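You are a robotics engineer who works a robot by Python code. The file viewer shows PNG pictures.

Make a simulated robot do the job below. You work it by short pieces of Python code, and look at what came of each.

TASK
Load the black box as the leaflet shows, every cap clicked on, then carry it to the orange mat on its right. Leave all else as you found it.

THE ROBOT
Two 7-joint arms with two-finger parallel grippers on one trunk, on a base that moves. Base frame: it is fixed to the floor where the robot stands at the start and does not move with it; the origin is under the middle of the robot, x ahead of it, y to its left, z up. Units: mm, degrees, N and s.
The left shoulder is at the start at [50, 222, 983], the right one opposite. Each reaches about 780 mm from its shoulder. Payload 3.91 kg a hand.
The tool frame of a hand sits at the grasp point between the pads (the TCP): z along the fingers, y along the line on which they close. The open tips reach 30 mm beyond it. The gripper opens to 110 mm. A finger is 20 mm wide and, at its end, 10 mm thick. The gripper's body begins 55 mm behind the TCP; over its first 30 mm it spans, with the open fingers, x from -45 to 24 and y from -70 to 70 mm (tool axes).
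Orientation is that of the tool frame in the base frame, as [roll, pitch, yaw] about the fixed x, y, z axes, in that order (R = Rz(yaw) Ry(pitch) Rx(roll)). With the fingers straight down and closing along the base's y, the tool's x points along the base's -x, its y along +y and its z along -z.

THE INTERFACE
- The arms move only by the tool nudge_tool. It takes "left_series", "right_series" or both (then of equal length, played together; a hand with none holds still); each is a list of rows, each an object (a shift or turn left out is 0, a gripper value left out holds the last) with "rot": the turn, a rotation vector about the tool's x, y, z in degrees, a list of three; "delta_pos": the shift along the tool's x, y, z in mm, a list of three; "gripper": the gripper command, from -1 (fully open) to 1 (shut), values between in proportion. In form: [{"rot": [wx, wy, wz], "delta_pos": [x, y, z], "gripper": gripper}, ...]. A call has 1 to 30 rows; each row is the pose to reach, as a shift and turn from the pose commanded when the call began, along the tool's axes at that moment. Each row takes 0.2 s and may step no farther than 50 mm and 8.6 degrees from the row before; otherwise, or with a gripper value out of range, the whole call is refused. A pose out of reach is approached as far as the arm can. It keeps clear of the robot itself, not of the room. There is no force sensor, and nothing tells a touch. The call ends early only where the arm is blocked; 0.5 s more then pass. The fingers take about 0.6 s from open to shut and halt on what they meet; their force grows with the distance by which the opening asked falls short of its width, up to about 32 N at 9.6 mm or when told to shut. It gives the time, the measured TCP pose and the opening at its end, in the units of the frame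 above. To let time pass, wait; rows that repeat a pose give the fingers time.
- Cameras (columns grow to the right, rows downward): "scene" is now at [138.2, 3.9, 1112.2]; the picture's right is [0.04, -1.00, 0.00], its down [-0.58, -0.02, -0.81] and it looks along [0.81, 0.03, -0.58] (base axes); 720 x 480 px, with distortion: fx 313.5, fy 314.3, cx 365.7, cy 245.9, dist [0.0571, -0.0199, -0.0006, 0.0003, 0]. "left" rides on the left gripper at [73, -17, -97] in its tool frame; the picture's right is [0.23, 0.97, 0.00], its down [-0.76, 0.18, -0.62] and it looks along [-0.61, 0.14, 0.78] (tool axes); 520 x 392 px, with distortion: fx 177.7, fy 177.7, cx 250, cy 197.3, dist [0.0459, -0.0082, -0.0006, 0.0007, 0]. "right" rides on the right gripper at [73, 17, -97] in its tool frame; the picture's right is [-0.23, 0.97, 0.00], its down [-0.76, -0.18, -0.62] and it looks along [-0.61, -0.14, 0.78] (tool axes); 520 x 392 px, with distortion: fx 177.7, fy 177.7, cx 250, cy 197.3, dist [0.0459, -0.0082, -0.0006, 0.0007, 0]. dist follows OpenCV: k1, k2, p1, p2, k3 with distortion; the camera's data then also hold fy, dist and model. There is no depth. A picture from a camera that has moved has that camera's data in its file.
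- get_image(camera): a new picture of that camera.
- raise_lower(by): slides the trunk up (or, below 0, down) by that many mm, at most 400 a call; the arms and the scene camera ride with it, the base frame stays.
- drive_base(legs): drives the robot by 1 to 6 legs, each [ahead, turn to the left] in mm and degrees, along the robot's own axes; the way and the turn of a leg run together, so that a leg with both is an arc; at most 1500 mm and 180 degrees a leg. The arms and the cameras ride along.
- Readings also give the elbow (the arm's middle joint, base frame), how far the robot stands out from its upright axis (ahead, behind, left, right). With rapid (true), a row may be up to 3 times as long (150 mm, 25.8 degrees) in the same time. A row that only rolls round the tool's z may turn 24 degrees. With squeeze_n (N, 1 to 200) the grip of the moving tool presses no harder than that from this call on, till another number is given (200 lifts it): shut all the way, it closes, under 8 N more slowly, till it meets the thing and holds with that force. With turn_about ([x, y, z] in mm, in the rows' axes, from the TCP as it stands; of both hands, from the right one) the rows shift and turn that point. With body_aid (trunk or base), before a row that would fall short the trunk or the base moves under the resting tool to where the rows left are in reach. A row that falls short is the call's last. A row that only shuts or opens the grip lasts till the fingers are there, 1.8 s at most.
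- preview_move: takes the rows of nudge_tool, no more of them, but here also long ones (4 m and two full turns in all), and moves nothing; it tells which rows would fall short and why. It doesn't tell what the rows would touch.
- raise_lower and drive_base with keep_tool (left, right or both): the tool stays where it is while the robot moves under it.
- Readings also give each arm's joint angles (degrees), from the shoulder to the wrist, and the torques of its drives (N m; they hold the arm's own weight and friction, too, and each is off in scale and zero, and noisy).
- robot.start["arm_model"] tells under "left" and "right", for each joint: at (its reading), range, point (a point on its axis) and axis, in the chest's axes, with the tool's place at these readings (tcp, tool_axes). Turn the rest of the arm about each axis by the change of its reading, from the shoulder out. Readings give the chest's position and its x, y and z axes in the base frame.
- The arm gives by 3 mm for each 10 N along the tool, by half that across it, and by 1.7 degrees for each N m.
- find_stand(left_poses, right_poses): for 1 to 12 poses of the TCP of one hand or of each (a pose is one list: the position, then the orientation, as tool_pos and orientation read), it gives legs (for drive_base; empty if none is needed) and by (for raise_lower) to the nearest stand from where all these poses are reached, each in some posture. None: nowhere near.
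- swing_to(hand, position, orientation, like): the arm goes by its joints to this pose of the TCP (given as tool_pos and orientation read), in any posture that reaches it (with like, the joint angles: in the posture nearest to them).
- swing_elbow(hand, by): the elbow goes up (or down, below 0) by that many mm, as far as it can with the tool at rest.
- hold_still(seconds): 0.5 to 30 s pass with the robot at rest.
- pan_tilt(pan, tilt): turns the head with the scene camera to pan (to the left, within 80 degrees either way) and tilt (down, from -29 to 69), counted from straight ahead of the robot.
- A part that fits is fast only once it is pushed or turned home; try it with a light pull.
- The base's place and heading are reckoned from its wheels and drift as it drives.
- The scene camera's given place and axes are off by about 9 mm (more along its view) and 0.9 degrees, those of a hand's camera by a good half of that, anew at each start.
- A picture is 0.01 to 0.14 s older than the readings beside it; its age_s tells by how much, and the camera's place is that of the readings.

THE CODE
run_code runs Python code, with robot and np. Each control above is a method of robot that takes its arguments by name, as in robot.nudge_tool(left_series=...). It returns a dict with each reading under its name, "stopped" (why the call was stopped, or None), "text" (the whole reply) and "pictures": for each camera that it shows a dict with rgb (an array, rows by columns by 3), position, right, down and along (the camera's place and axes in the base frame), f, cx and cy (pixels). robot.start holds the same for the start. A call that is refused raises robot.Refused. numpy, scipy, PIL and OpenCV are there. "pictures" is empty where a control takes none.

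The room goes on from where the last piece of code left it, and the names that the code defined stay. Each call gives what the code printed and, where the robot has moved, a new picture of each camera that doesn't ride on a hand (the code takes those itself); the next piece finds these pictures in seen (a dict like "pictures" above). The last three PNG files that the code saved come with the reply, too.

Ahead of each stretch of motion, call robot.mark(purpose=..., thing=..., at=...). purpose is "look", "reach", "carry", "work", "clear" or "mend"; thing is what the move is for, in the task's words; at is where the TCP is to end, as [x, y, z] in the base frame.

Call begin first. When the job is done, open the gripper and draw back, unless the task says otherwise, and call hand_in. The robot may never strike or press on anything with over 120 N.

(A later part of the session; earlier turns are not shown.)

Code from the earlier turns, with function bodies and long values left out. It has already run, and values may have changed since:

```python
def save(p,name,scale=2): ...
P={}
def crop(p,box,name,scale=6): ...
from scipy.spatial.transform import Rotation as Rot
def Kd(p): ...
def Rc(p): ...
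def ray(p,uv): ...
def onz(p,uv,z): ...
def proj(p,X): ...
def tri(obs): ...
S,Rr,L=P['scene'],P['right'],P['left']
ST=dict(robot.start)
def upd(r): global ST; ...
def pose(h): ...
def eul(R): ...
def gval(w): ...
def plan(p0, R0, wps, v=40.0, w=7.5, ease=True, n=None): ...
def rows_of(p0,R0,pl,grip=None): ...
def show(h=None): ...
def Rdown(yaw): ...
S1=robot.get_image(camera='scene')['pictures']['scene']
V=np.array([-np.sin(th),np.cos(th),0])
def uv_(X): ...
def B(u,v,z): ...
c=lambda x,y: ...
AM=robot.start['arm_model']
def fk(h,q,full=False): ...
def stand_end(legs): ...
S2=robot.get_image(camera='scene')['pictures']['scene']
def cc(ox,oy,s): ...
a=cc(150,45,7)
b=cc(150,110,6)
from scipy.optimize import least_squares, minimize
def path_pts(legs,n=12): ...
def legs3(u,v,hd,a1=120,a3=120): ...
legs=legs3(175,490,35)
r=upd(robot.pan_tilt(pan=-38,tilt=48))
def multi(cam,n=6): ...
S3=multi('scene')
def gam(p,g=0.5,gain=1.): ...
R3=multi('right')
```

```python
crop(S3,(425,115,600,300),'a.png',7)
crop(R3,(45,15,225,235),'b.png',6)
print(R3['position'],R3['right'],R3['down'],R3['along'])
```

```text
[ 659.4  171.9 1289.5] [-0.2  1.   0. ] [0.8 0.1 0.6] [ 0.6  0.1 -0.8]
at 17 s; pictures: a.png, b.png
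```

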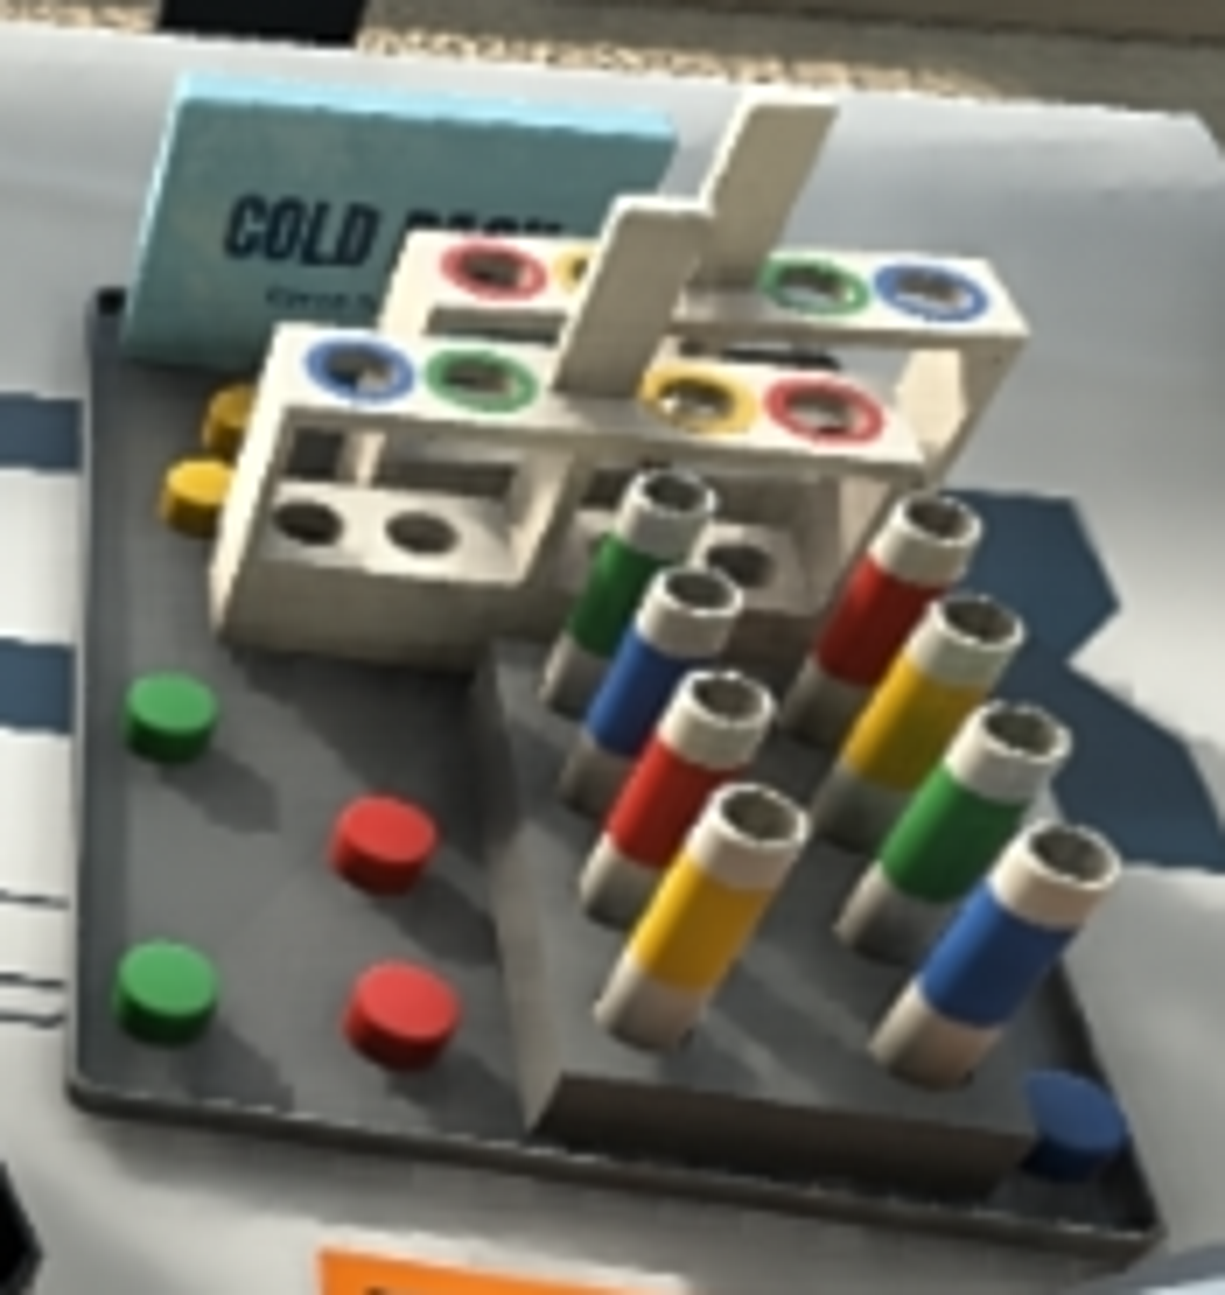

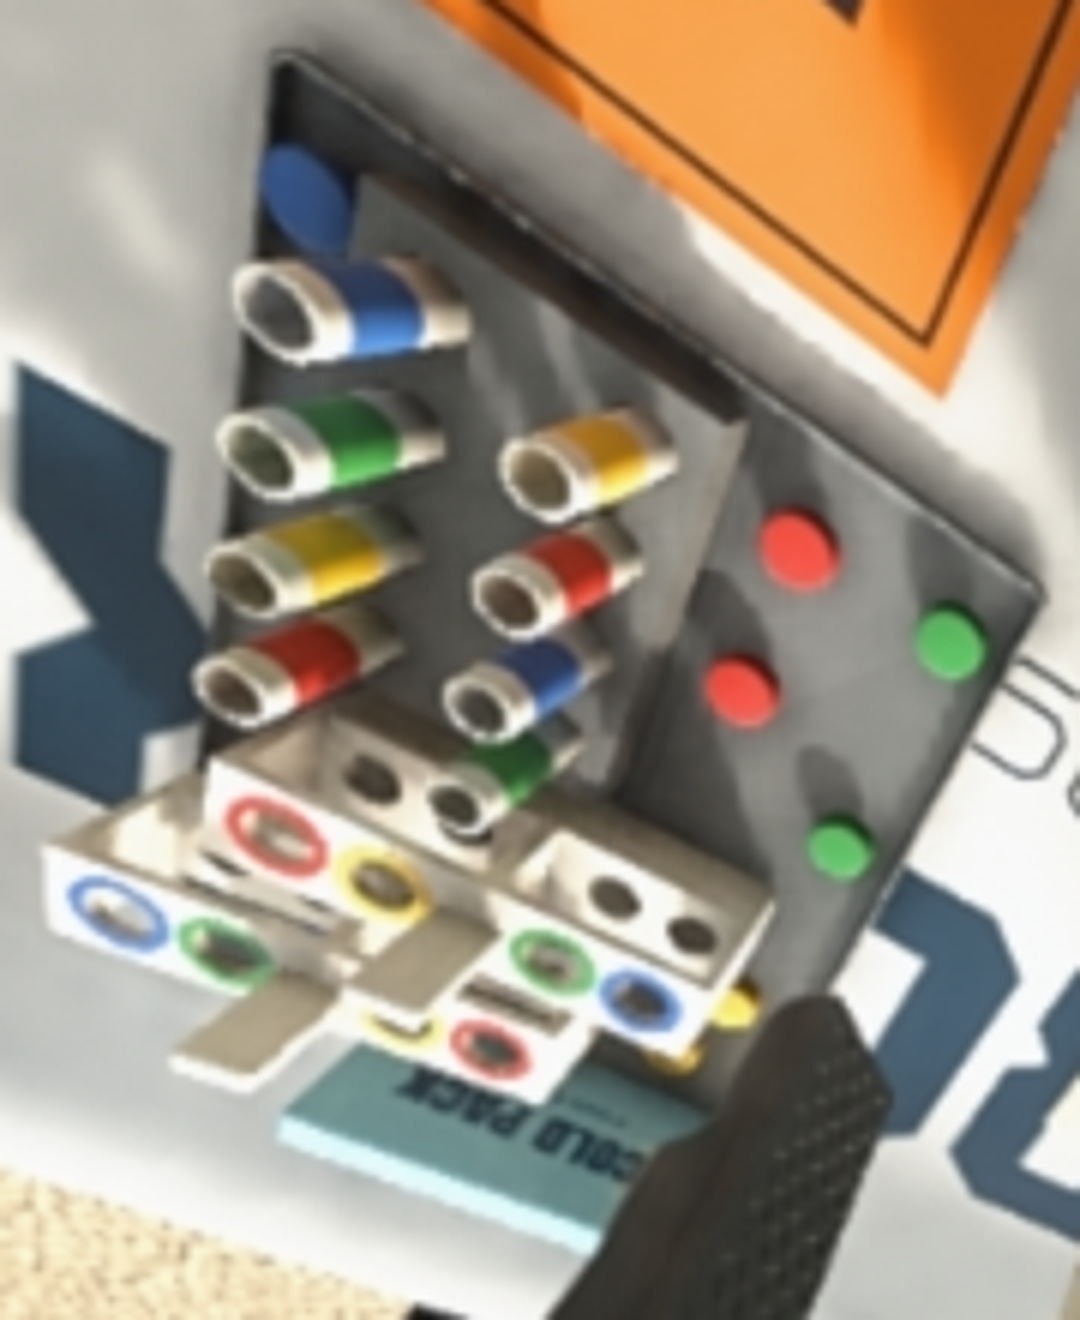

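```python
VIEWS={}; OBS=[]
def addview(n,p,cam,stand): VIEWS[n]=dict(p=p,cam=cam,stand=stand)
def addobs(n,conv,d,sig=0.4):
    global OBS
    for k,v in d.items():
        OBS=[o for o in OBS if not(o[0]==n and o[1]==k)]
        OBS.append((n,k,np.array(conv(*v)),sig))
addview('S1',S1,'scene',0);addview('S2',S2,'scene',0);addview('S3',S3,'scene',1);addview('R3',R3,'right',1);addview('R0',Rr,'right',0)
addobs('S1',cc(290,90,6),dict(post1=(802,168),post2=(960,145),r1B=(627,301),r1G=(710,316),r1Y=(860,337),r1R=(947,350),r2B=(1100,316),r2G=(1012,305),r2Y=(860,287),tY1=(652,475),tR1=(697,432),tB1=(737,395),tG1=(776,360),tB2=(860,516),tG2=(897,468),tY2=(928,426),tR2=(958,388),cG1=(335,645),cG2=(472,536),cR1=(497,676),cR2=(567,607),cB1=(945,793),matFL=(338,797),matFR=(1170,1015),pkTLn=(636,192)),0.5)
addobs('S1',cc(0,0,2),dict(matNL=(580,553),matNR=(926,679)),0.7)
addobs('S2',cc(320,150,7),dict(post1=(668,238),post2=(836,197),r1B=(492,351),r1G=(577,369),r1Y=(730,403),r1R=(820,423),r2B=(980,368),r2G=(890,354),r2Y=(738,325),tY1=(511,622),tR1=(557,557),tB1=(601,498),tG1=(640,443),tB2=(717,678),tG2=(757,611),tY2=(794,548),tR2=(828,490),cG1=(191,735),cG2=(331,584),cR1=(354,780),cR2=(428,681),cB1=(810,935),matFL=(197,924),pkTLn=(503,188)),0.5)
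addobs('S2',cc(0,0,2),dict(matNL=(600,686),matNR=(886,812),matFR=(932,645)),0.7)
addobs('R0',cc(0,0,2),dict(matNR=(417,347),matFR=(410,481)),0.7)
addobs('S3',cc(425,115,7),dict(post1=(665,205),post2=(795,97),r1B=(360,368),r1G=(481,379),r1Y=(698,399),r1R=(826,411),r2B=(931,291),r2G=(815,285),r2R=(493,269),tY1=(757,816),tR1=(726,699),tB1=(697,591),tG1=(670,494),tB2=(1072,853),tG2=(1021,732),tY2=(976,622),tR2=(936,517),cG1=(167,979),cG2=(172,707),cR1=(405,1000),cR2=(386,832),cB1=(1072,1110),cY1=(205,483),matFL=(318,1247),pkTLn=(178,100),pkTLf=(184,72),pkTRn=(678,138),pkTRf=(670,112),pkBLn=(125,358),
   r1nL=(277,403),r1fL=(275,324),r1nR=(921,460),r1fR=(897,382),r2nR=(1028,328),r2fR=(992,257),r2fL=(408,232),r1bL=(228,640),r1lB=(307,521),r1lG=(421,531),blkNL=(562,1076),blkNR=(1038,1130)),0.4)
addobs('R3',cc(45,15,6),dict(post1=(378,1004),post2=(208,1074),r1B=(641,1000),r1G=(553,960),r1Y=(383,882),r1R=(277,835),r2B=(118,912),r2G=(226,951),r2R=(491,1048),tY1=(539,478),tR1=(510,602),tB1=(478,708),tG1=(453,803),tB2=(277,309),tG2=(259,458),tY2=(244,584),tR2=(231,692),cG1=(950,645),cG2=(840,850),cR1=(797,552),cR2=(741,694),cB1=(305,203),matFL=(943,400),pkTRn=(280,1115),pkTRf=(277,1135),
   r1nR=(208,760),r1nL=(712,985),r2nR=(43,847),r1lB=(690,934),r1lG=(615,899),blkNL=(745,425),blkNR=(360,172)),0.4)
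# box
addobs('S3',cc(270,220,8),dict(b_nLe=(135,825),b_nLn=(185,858),b_nRn=(1255,628),b_nRe=(1283,592),b_fLe=(90,328),b_fLf=(125,292),h1Lf=(357,165),h1Ln=(357,238),h1Rf=(935,75),h1Rn=(945,140),h2Lf=(207,252),h2Ln=(210,322),h2Rf=(1065,110),h2Rn=(1090,180),h3Lf=(100,440),h3Ln=(105,500),h3Rn=(1195,310),g_nLn=(265,1130),g_nLe=(220,1095),g_nRn=(1178,930)),0.5)
addobs('R3',cc(235,55,9),dict(b_nRn=(268,122),b_nRe=(222,158),b_nLn=(1140,345),b_nLe=(1150,385),b_fRe=(113,700),b_fRf=(145,740),b_fLe=(885,860),h1Rn=(455,575),h1Rf=(435,665),h2Rn=(322,538),h2Rf=(292,620),h3Rn=(195,452),h3Rf=(170,540)),0.6)
addobs('S1',cc(150,45,7),dict(b_nLn=(66,905),b_nRn=(840,943),g_nLn=(222,1292),g_nRn=(900,1312),b_fRe=(982,785),h1Ln=(280,508),h1Rn=(655,530)),0.9)
addobs('S2',cc(150,110,6),dict(b_nLn=(238,850),b_nRn=(798,873),g_nLn=(335,1094),g_nRn=(838,1110),b_fRe=(890,702),h1Ln=(372,575),h1Rn=(675,587)),0.9)
BOX0=dict(x=749,y=310,yaw=0,z=750,Lh=105,Wh=60,ch=7,H=120,a1=52,h1=210,a2=85,h2=190,a3=104,h3=150,hw=11)
def boxpt(k,b):
    # box frame: X away from the robot, Y to the left
    if k[0] in 'bg':
        sx=-1 if k[2]=='n' else 1; sy=1 if k[3]=='L' else -1; z=b['H'] if k[0]=='b' else 0
        l=[sx*(b['Wh']-b['ch']),sy*b['Lh'],z] if k[4]=='e' else [sx*b['Wh'],sy*(b['Lh']-b['ch']),z]
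    else:
        l=[(-1 if k[3]=='n' else 1)*b['hw'],(1 if k[2]=='L' else -1)*b['a'+k[1]],b['h'+k[1]]]
    return Rot.from_euler('z',b['yaw'],degrees=True).apply(l)+[b['x'],b['y'],b['z']]
isbox=lambda k:k[:2] in('b_','g_','h1','h2','h3')
CAL={c_:np.zeros(6) for c_ in('scene','left','right')}; STD={}
def corr(p,cal,st=None,d=None):
    R=Rc(p); o=np.array(p['position'],float)+R@cal[:3]; R=R@Rot.from_rotvec(np.radians(cal[3:])).as_matrix()
    if d is not None: o=o+d[:3]; R=Rot.from_rotvec(np.radians(d[3:])).as_matrix()@R
    if st is not None:
        Z=Rot.from_euler('z',st[2],degrees=True).as_matrix(); c0=np.array([750.,200,0]); o=Z@(o-c0)+c0+[st[0],st[1],0]; R=Z@R
    q=dict(p); q.update(position=o,right=R[:,0],down=R[:,1],along=R[:,2]); return q
PT={}; BOX=dict(BOX0); VD={}
def ba(ref=1,views=None,extra=None,verbose=True):
    global PT,BOX
    obs=[o for o in OBS if views is None or o[0] in views]
    vs=sorted({o[0] for o in obs}); cams=sorted({VIEWS[v]['cam'] for v in vs}); sts=sorted({VIEWS[v]['stand'] for v in vs}-{ref})
    names=sorted({o[1] for o in obs if not isbox(o[1])}); names=[k for k in names if sum(o[1]==k for o in obs)>=2]
    obs=[o for o in obs if isbox(o[1]) or o[1] in names]
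    for k in names:
        if k not in PT: PT[k]=tri([(cview(o[0]),o[2]) for o in obs if o[1]==k])[0]
    bk=list(BOX0)
    x0=np.concatenate([CAL[c_] for c_ in cams]+[STD.get(s,np.zeros(3)) for s in sts]+[VD.get(v,np.zeros(6)) for v in vs]+[[BOX[k] for k in bk]]+[PT[k] for k in names])
    def un(x):
        i=0;cal={};sd={};vd={};pt={}
        for c_ in cams: cal[c_]=x[i:i+6];i+=6
        for s in sts: sd[s]=x[i:i+3];i+=3
        for v in vs: vd[v]=x[i:i+6];i+=6
        b=dict(zip(bk,x[i:i+len(bk)]));i+=len(bk)
        for k in names: pt[k]=x[i:i+3];i+=3
        return cal,sd,vd,b,pt
    byv={v:[o for o in obs if o[0]==v] for v in vs}
    def res(x,det=False):
        cal,sd,vd,b,pt=un(x); r=[];D=[]
        bp={k:boxpt(k,b) for k in {o[1] for o in obs if isbox(o[1])}}
        for v in vs:
            W=VIEWS[v]; q=corr(W['p'],cal[W['cam']],sd.get(W['stand']),vd[v])
            X=[bp[o[1]] if isbox(o[1]) else pt[o[1]] for o in byv[v]]
            e=proj(q,X)-np.array([o[2] for o in byv[v]]); 
            if det: D+=[(v,o[1],ee) for o,ee in zip(byv[v],e)]
            e=e/np.array([o[3] for o in byv[v]])[:,None]; e=e.ravel(); r.append(np.sign(e)*np.sqrt(8*(np.sqrt(1+e*e/4)-1)))
            r.append(vd[v]/np.array([.7,.7,.7,.12,.12,.12]))
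        for c_ in cams: r.append(cal[c_]/(np.array([5,5,7,.55,.55,.55]) if c_=='scene' else np.array([3,3,4,.35,.35,.35])))
        for s in sts: r.append(sd[s]/np.array([30,30,3]))
        r.append(np.array([(b[k]-BOX0[k])/50 for k in bk]))
        if extra: r.append(np.array(extra(pt,b)))
        return D if det else np.concatenate(r)
    s=least_squares(res,x0,method='lm' if len(res(x0))>=len(x0) else 'trf',max_nfev=len(x0)*25)
    cal,sd,vd,b,pt=un(s.x); CAL.update(cal);STD.update(sd);STD[ref]=np.zeros(3);VD.update(vd);BOX=b;PT.update(pt)
    if verbose:
        print('cost',s.cost,'n',len(s.fun)-len(x0)); print({k:np.round(v,2).tolist() for k,v in cal.items()},sd)
        print({k:round(float(v),1) for k,v in b.items()})
        print('bad',[(v,k,e) for v,k,e in res(s.x,True) if np.linalg.norm(e)>1.3])
def cview(v):
    W=VIEWS[v]; return corr(W['p'],CAL[W['cam']],STD.get(W['stand']),VD.get(v))
def ex1(pt,b):
    r=[(pt[k][2]-b['z']-2)/1.5 for k in('matFL','matFR','matNL','matNR') if k in pt]
    for grp in (['tY1','tR1','tB1','tG1','tB2','tG2','tY2','tR2'],['r1B','r1G','r1Y','r1R','r2B','r2G','r2Y','r2R','r1nL','r1nR','r2nR'],['cG1','cG2','cR1','cR2','cB1'],['post1','post2']):
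        z=np.array([pt[k][2] for k in grp if k in pt]); r+=list((z-z.mean())/.5) if len(z) else []
    return r
import time; t0=time.time(); ba(extra=ex1); print(time.time()-t0)
for k in sorted(PT): print(k,uv_(PT[k]),PT[k])
```

```text
cost 80.71096028087955 n 255
{'right': [0.66, -0.62, -0.14, 0.21, 0.55, -0.31], 'scene': [-5.39, -1.16, -6.25, 0.13, 0.98, -0.7]} {0: array([-5.1,  2.7,  0.2])}
{'x': 738.5, 'y': 303.6, 'yaw': -0.3, 'z': 756.6, 'Lh': 107.3, 'Wh': 64.8, 'ch': 7.7, 'H': 118.8, 'a1': 51.4, 'h1': 205.1, 'a2': 78.1, 'h2': 189.8, 'a3': 103.7, 'h3': 145.6, 'hw': 8.1}
bad [('S1', 'b_nLn', array([1.4, 0.4])), ('S1', 'h1Ln', array([-2.2,  1.2])), ('S2', 'h1Ln', array([ 2.1, -0.2])), ('S3', 'blkNL', array([-1.5, -0.2])), ('S3', 'h1Rn', array([ 1.5, -0.2])), ('S3', 'g_nLe', array([0.5, 1.3]))]
7.775411605834961
blkNL [689.  302.8 791.4] [752.6  -1.1 791.4]
blkNR [696.2 174.1 788.8] [ 707.2 -121.7  788.8]
cB1 [722.5 150.6 770.2] [ 721.9 -153.7  770.2]
cG1 [724.1 403.5 770. ] [825.4  77.  770. ]
cG2 [849.2 401.6 770. ] [939.   24.8 770. ]
cR1 [728.6 333.2 770.1] [801.1  10.9 770.1]
cR2 [801.4 334.  770. ] [868.  -17.8 770. ]
matFL [644.  358.6 755.1] [734.   68.2 755.1]
matFR [641.4  58.7 758.5] [ 610.5 -205.1  758.5]
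matNL [431.8 352.8 758.7] [537.4 148.5 758.7]
matNR [434.8  57.3 758.6] [ 420.9 -123.   758.6]
pkTLn [1079.3  420.1  866.2] [1157.1  -51.1  866.2]
pkTRf [1093.3  243.6  871.3] [1098.7 -218.3  871.3]
pkTRn [1084.1  240.6  866.5] [1089.  -217.3  866.5]
post1 [921.7 289.3 926.5] [ 960.  -107.3  926.5]
post2 [996.7 240.7 926.5] [1009.1 -182.   926.5]
r1B [919.6 360.8 862. ] [987.  -40.9 862. ]
r1G [920.6 322.4 861.9] [972.4 -76.5 861.9]
r1R [922.2 217.  862. ] [ 931.4 -173.6  862. ]
r1Y [921.7 255.1 862. ] [ 946.3 -138.5  862. ]
r1lB [921.8 360.4 798.5] [988.9 -42.2 798.5]
r1lG [921.2 323.3 800.4] [973.3 -75.9 800.4]
r1nL [894.  386.7 862. ] [974.  -7. 862.]
r1nR [901.4 192.3 861.9] [ 902.3 -187.8  861.9]
r2B [1001.2  168.9  862. ] [ 984.2 -249.4  862. ]
r2G [997.6 206.8 862. ] [ 996.3 -213.3  862. ]
r2R [988.6 312.3 862. ] [1030.5 -113.2  862. ]
r2Y [992.7 274.3 862. ] [1019.  -149.6  862. ]
r2nR [983.1 142.8 862. ] [ 957.1 -266.   862. ]
tB1 [815.  273.2 867. ] [855.9 -79.  867. ]
tB2 [721.4 197.5 867.1] [ 739.8 -110.4  867.1]
tG1 [861.8 273.6 866.9] [898.9 -97.5 866.9]
tG2 [769.1 197.8 866.9] [ 783.5 -129.4  866.9]
tR1 [768.1 273.3 867. ] [813.1 -60.  867. ]
tR2 [862.9 198.7 867. ] [ 869.7 -166.4  867. ]
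tY1 [721.4 272.6 867. ] [770.  -41.7 867. ]
tY2 [816.  198.3 866.9] [ 826.6 -147.8  866.9]
at 17 s; pictures: none, as the robot has not moved
```

```python
s1,s2,s3=cview('S1'),cview('S2'),cview('S3')
h=lambda x,y:(x/2-.5,y/2-.5)
for n,(p,q,r_) in dict(backtopR=((1272,153),(1218,269),(1340,84)),backtopL=((1137,178),(1090,308),None),backR=((1363,280),(1303,385),(1402,215))).items():
    o=[(s1,h(*p)),(s2,h(*q))]+([(s3,h(*r_))] if r_ else []); X,e=tri(o);print(n,uv_(X),np.array(e))
for n,q,z in [('foot',(1171,922),0),('foot2',(1272,790),0),('seatcorner',(1352,775),440),('seatback',(1085,620),440),('tabC',(1069,950),756.6),('tabFar',(1087,404),756.6),('tabL',(0,456),756.6)]:
    print(n,uv_(onz(s2,h(*q),z)))
print('blue spot',uv_(onz(s2,cc(320,150,7)(825,387),770)))
print('yellow',uv_(onz(s3,cc(425,115,7)(205,483),770)),uv_(onz(s3,cc(425,115,7)(248,408),770)))
print('edge',uv_(onz(s3,h(0,697),756.6)),uv_(onz(s3,h(820,846),756.6)))
L3=robot.get_image(camera='left')['pictures']['left']; save(L3,'a.png')
crop(S2,(400,180,480,240),'b.png',14)
```

```text
backtopR [1523.  -208.3  976.8] [2.6 0.7 2.9]
backtopL [1215.4  -17.1  972.3] [0.5 0.5]
backR [1479.3 -391.1  815.2] [3.9 2.4 4.1]
foot [ 931.2 -454.6    0. ]
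foot2 [1317.4 -666.4    0. ]
seatcorner [ 988.8 -526.2  440. ]
seatback [1144.7 -179.5  440. ]
tabC [399.  -85.5 756.6]
tabFar [1365.2  -79.   756.6]
tabL [ 383.6 1389.6  756.6]
blue spot [1132.5  258.1  770. ]
yellow [978.2 389.  770. ] [1030.4  371.9  770. ]
edge [ 392.5 1132.8  756.6] [395.4 459.6 756.6]
at 17 s; pictures: a.png, b.png
```

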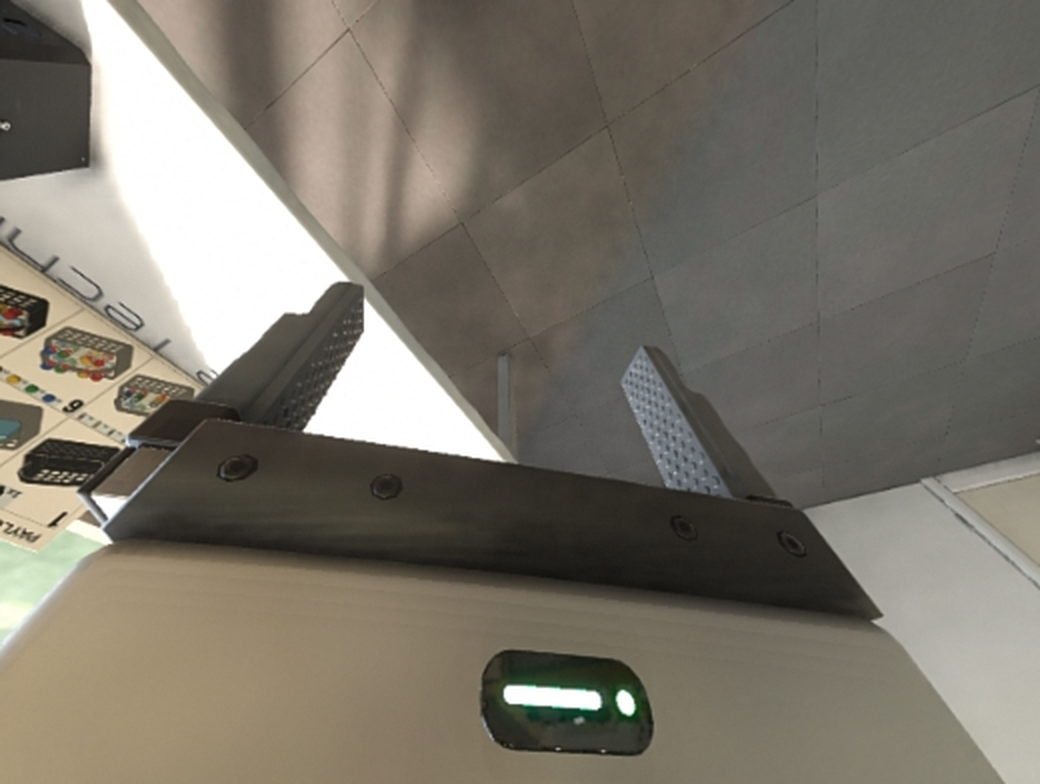

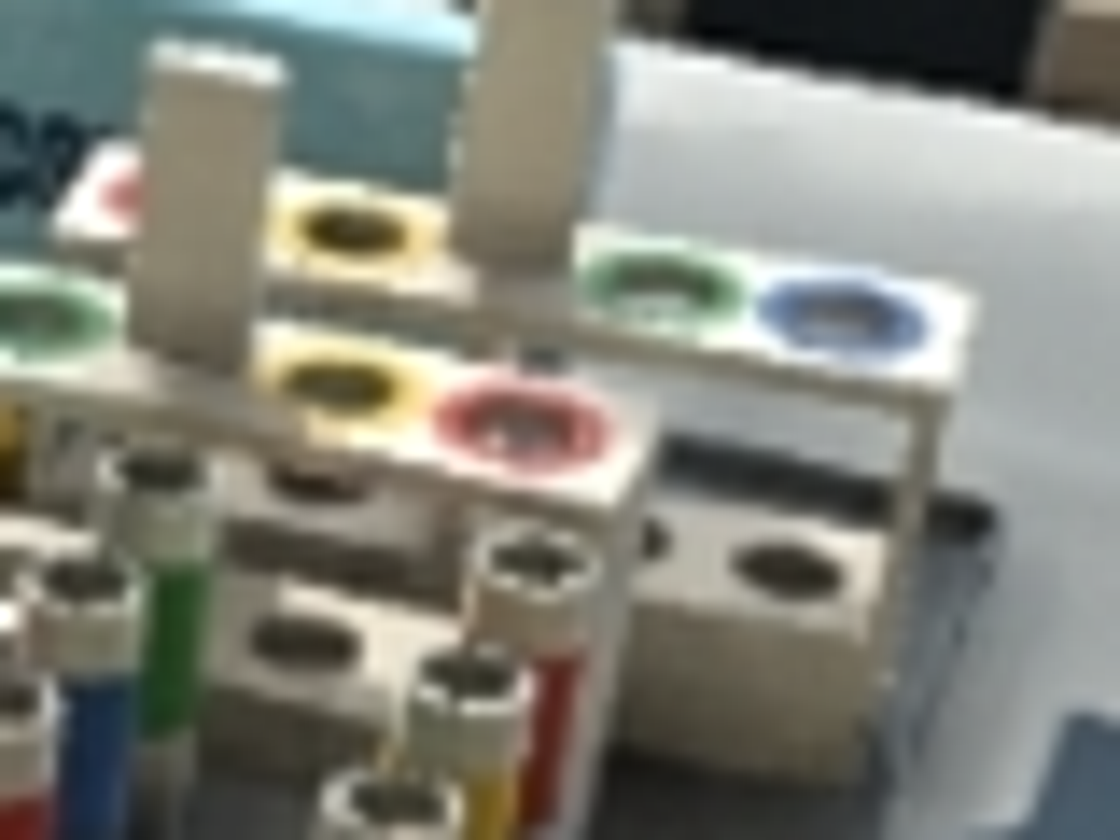

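```python
def fkfast(h,q):
    m=AM[h]; R=np.eye(3); t=np.zeros(3); pts=np.zeros((7,3));axs=np.zeros((7,3))
    for i in range(7):
        a=m['_a'][i]; p=m['_p'][i]; pts[i]=R@p+t; axs[i]=R@a
        an=np.radians(q[i]-m['at'][i]); K=m['_K'][i]; Ri=np.eye(3)+np.sin(an)*K+(1-np.cos(an))*(K@K)
        t=R@(p-Ri@p)+t; R=R@Ri
    return R@m['_t']+t,R@m['_A'],pts,axs
for h_ in AM:
    m=AM[h_]; m['_a']=[np.array(a)/np.linalg.norm(a) for a in m['axis']]; m['_p']=[np.array(p) for p in m['point']]
    m['_K']=[np.array([[0,-a[2],a[1]],[a[2],0,-a[0]],[-a[1],a[0],0]]) for a in m['_a']]; m['_t']=np.array(m['tcp']); u_,s_,v_=np.linalg.svd(np.array(m['tool_axes']).T); m['_A']=u_@v_
def ik(h,p,R,q0,stand=None,cz=None,it=80):
    x,y,hd=stand if stand is not None else ST['robot x, y, heading']; cz=cz or ST['chest position'][2]
    Z=Rot.from_euler('z',hd,degrees=True).as_matrix(); pc=Z.T@(np.array(p)-[x,y,cz]); Rt=Z.T@R.as_matrix()
    rg=np.array(AM[h]['range']); q=np.array(q0,float); mid=rg.mean(1); hw=(rg[:,1]-rg[:,0])/2
    for k in range(it):
        X,A,pts,ax=fkfast(h,q); e=np.r_[(pc-X)/200,Rot.from_matrix(Rt@A.T).as_rotvec()]
        J=np.vstack([np.cross(ax,X-pts).T/200,ax.T]); Ji=J.T@np.linalg.inv(J@J.T+1e-3*np.eye(6))
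        n=(q-mid)/hw; g=-0.25*np.sign(n)*np.abs(n)**7*(k<it-10)
        dq=Ji@e+(np.eye(7)-np.linalg.pinv(J)@J)@g; dq*=min(1,0.3/max(1e-9,np.abs(dq).max()))
        q=np.clip(q+np.degrees(dq),rg[:,0],rg[:,1])
    X,A,pts,ax=fkfast(h,q); err=np.linalg.norm(pc-X)+np.degrees(Rot.from_matrix(Rt@A.T).magnitude())
    marg=np.minimum(q-rg[:,0],rg[:,1]-q).min()
    return q,err,marg,Z@pts[3]+[x,y,cz]
def Rzx(z,x):
    z=np.array(z,float);z/=np.linalg.norm(z);x=np.array(x,float);x-=z*(x@z);x/=np.linalg.norm(x); return Rot.from_matrix(np.array([x,np.cross(z,x),z]).T)
Zv=np.array([0,0,1.]); s55,c55=np.sin(np.radians(55)),np.cos(np.radians(55))
Rpk=Rzx(V*s55-Zv*c55,V*c55+Zv*s55); ppk=B(1088,255,865)
def stb(u,v,hd): X=B(u,v,0); return (X[0],X[1],hd-23.8)
q0=ST['right_joint angles']
for st in [(520,-340,90),(520,-340,110),(600,-340,90),(520,-340,130),(450,-340,120)]:
  for cz in (1160,1080):
    q=q0;out=[]
    for pp in (ppk+[0,0,200],ppk):
        q,e,m,el=ik('right',pp,Rpk,[60,40,0,60,0,0,30] if pp[2]>900 else q,stb(*st),cz); out.append((np.round(q),round(e,1),round(m),np.round(uv_(el))))
    print(st,cz,*out[1])
print(robot.find_stand(right_poses=[list(ppk)+list(eul(Rpk)),list(ppk+[0,0,200])+list(eul(Rpk))])['text'])
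Rpl=Rzx([0,s55,-c55],[0,c55,s55])
for cz in (1160,1080): print(ik('right',[708,227,863],Rpl,[60,40,0,60,0,0,30],None,cz))
```

```text
(520, -340, 90) 1160 [ 64.  16.  89.  47. -10. -63.  95.] 0.0 39 [ 841.  -37. 1037.]
(520, -340, 90) 1080 [ 76.  12.  92.  58. -23. -71.  96.] 0.0 35 [ 824.  -12. 1010.]
(520, -340, 110) 1160 [ 54.  33. 102.  61.  -4. -77.  91.] 0.0 38 [ 812.   25. 1017.]
(520, -340, 110) 1080 [ 82.  35. 107.  70. -32. -79.  80.] 0.0 36 [ 810.   62. 1044.]
(600, -340, 90) 1160 [ 66.  -2.  92.  68. -12. -67.  92.] 0.0 21 [ 832.  -18. 1038.]
(600, -340, 90) 1080 [ 79.  -4.  96.  77. -25. -72.  91.] 0.0 19 [ 820.    3. 1023.]
(520, -340, 130) 1160 [135.  84. 107.  57. -70. -59.  55.] 0.0 35 [ 878.   42. 1164.]
(520, -340, 130) 1080 [126.  72.  98.  66. -61. -71.  63.] 0.0 44 [ 840.   74. 1120.]
(450, -340, 120) 1160 [  9.  59.  98.  25.  38. -64. 101.] 0.0 23 [ 839.  -37. 1026.]
(450, -340, 120) 1080 [108.  74. 121.  43. -71. -63.  75.] 0.0 26 [ 837.   16. 1090.]
legs: [[0.0, 74.7], [-855.1, 0.0], [0.0, -44.7]]
by: -100.0
(array([-30.3,  34. ,  26.3, 120.1,  92.7, -77.4, 110.5]), np.float64(4.1669026126973586e-13), np.float64(23.869154153201663), array([437.5, -25.2, 942.3]))
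(array([-31. ,  41.8,  35.1, 129. , 100.5, -78.8, 123.2]), np.float64(1.9547579373056826e-13), np.float64(15.037362530227284), array([460.3, -51.2, 888.1]))
at 17 s; pictures: scene
```

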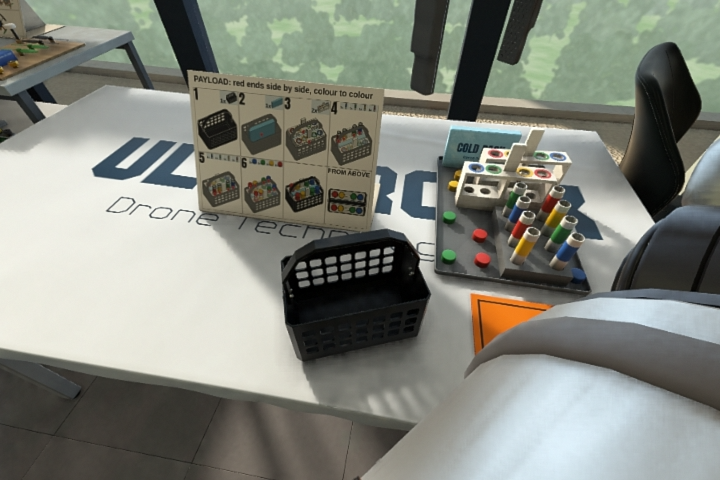

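```python
def f(z):
    return path_pts([[-150,41.8],[z[0],0],[-370,90],[z[1],0],[60,-78]])[-1][:2]-[500,-358]
z=least_squares(f,[-480,-200]).x
legs=[[-150,41.8],[float(z[0]),0],[-370,90],[float(z[1]),0],[60,-78]]; print(legs)
pp=path_pts(legs); d=np.hypot(np.maximum(397-pp[:,0],0),np.maximum(-85-pp[:,1],0)); print(np.c_[pp,d][::4], d.min())
robot.mark(purpose='reach',thing='cold pack',at=[float(x) for x in B(760,0,1190)])
r=upd(robot.drive_base(legs=legs)); print(r['text'])
x,y,hd=ST['robot x, y, heading']; print(uv_(np.array([x,y,0])),hd+23.8)
```

```text
[[-150, 41.8], [-479.84852311686717, 0], [-370, 90], [-207.36364159469576, 0], [60, -78]]
[[ 144.5  450.    51.7  252.5]
 [ 118.5  407.4   65.6  278.5]
 [ 103.6  359.8   79.5  293.4]
 [ 100.2  282.5   90.   296.8]
 [ 100.2  122.6   90.   296.8]
 [ 100.2  -37.4   90.   296.8]
 [ 102.2 -188.1   97.5  312.3]
 [ 148.9 -300.8  127.5  328.8]
 [ 245.6 -375.   157.5  327.1]
 [ 353.  -392.9  180.   311. ]
 [ 422.1 -392.9  180.   307.9]
 [ 491.3 -392.9  180.   307.9]
 [ 538.1 -392.6  173.5  307.6]
 [ 519.4 -386.   147.5  301. ]
 [ 505.5 -371.9  121.5  286.9]] 252.5138658752806
time: 30.2
left_tool_pos: [24.8, -119.1, 1191.1]
left_orientation: [-180.0, 0.0, -97.8]
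left_width: 110.1
left_joint angles: [-2.2, 123.2, 24.5, 107.6, 128.4, -97.6, 28.3]
left_joint torques: [7.81, 7.32, 6.94, -4.24, 0.02, 0.1, 0.01]
left_elbow: [-131.2, -358.6, 1330.3]
right_tool_pos: [685.9, -242.6, 1190.9]
right_orientation: [179.9, 0.0, -97.8]
right_width: 110.0
right_joint angles: [148.9, 72.8, -110.0, 115.2, -57.8, 115.4, -133.3]
right_joint torques: [4.72, -8.41, 4.0, -1.69, -0.01, -0.03, -0.05]
right_elbow: [833.3, -452.2, 1251.0]
trunk travel left (down, up): [-403.0, 79.0]
robot x, y, heading: [322.8, -494.3, 82.3]
stands out: [379.0, 293.0, 540.0, 567.0]
chest position: [322.8, -494.2, 1161.0]
chest axes: [[0.135, 0.9908, -0.0001], [-0.9908, 0.135, -0.0001], [-0.0001, 0.0001, 1.0]]
head pan, tilt: [-38.0, 47.9]
cut short: leg 3
[ 494.8 -322.     0. ] 106.1
at 30 s; pictures: scene
```

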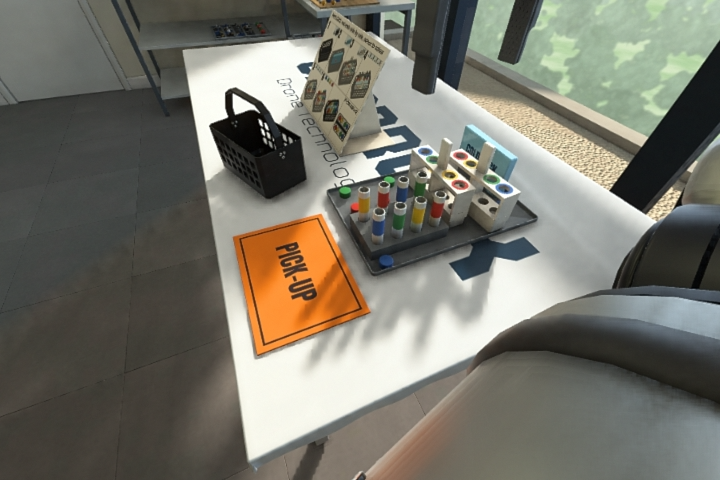

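```python
S4=multi('scene'); R4=multi('right')
crop(S4,(320,110,545,285),'a.png',6.5)
save(R4,'b.png')
crop(gam(S4,0.6,1.5),(195,75,325,210),'c.png',9)
```

```text
at 30 s; pictures: a.png, b.png, c.png
```

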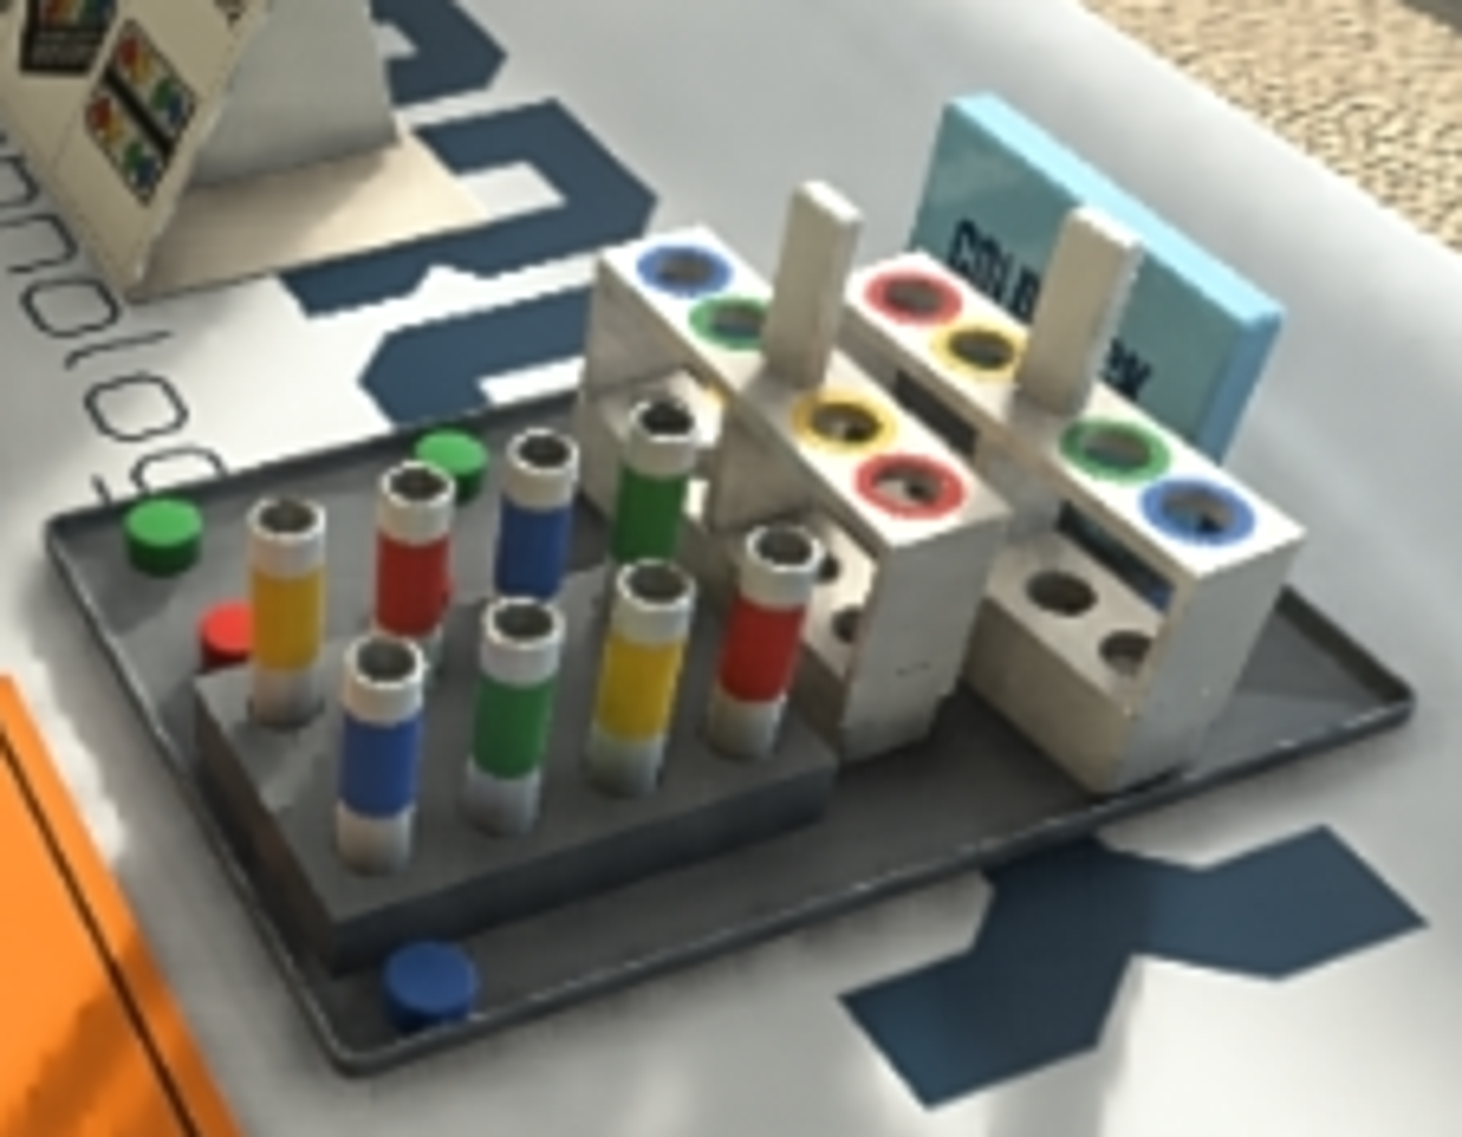

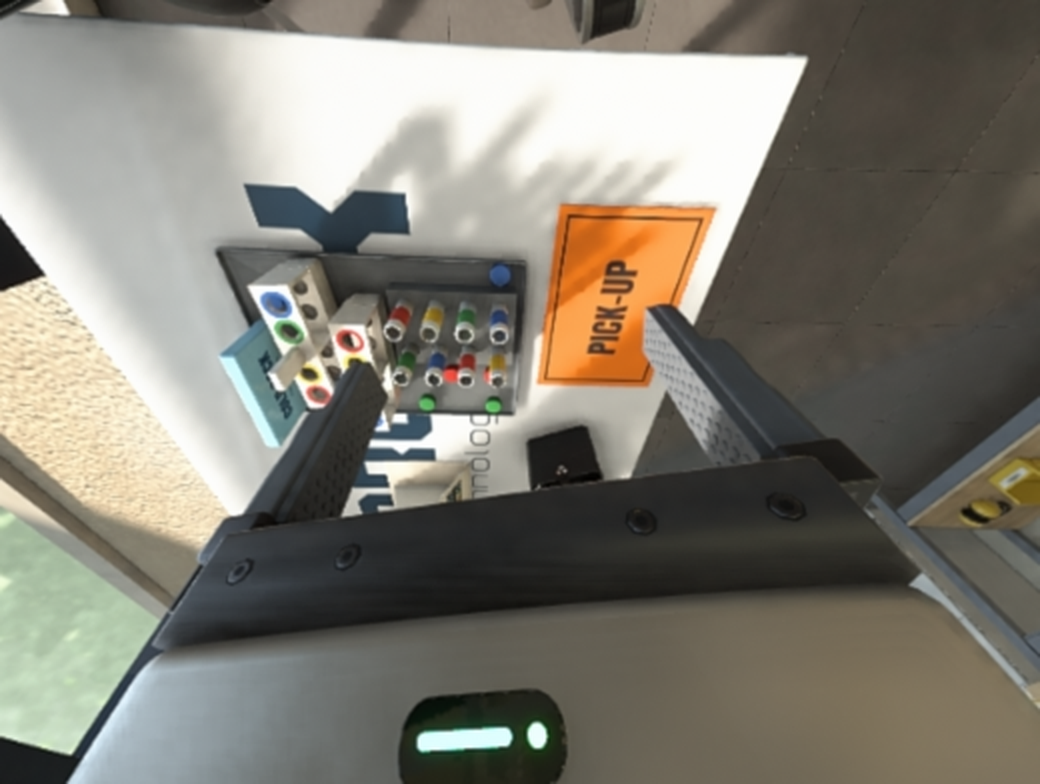

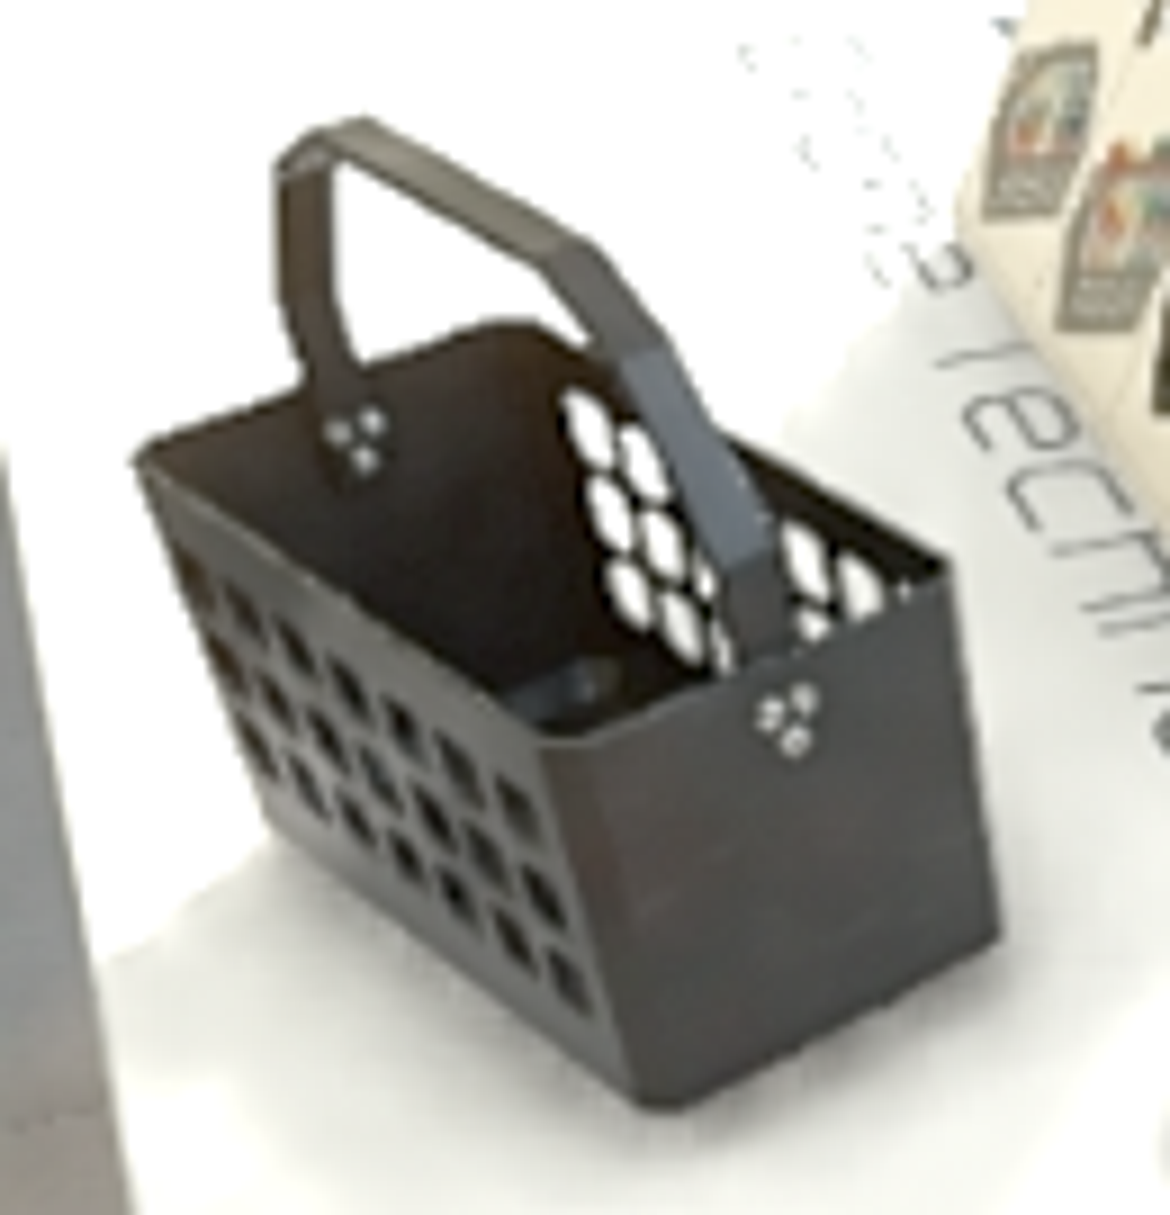

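```python
crop(R4,(100,85,280,230),'a.png',8)
crop(S4,(440,115,530,215),'b.png',12)
```

```text
at 30 s; pictures: a.png, b.png
```

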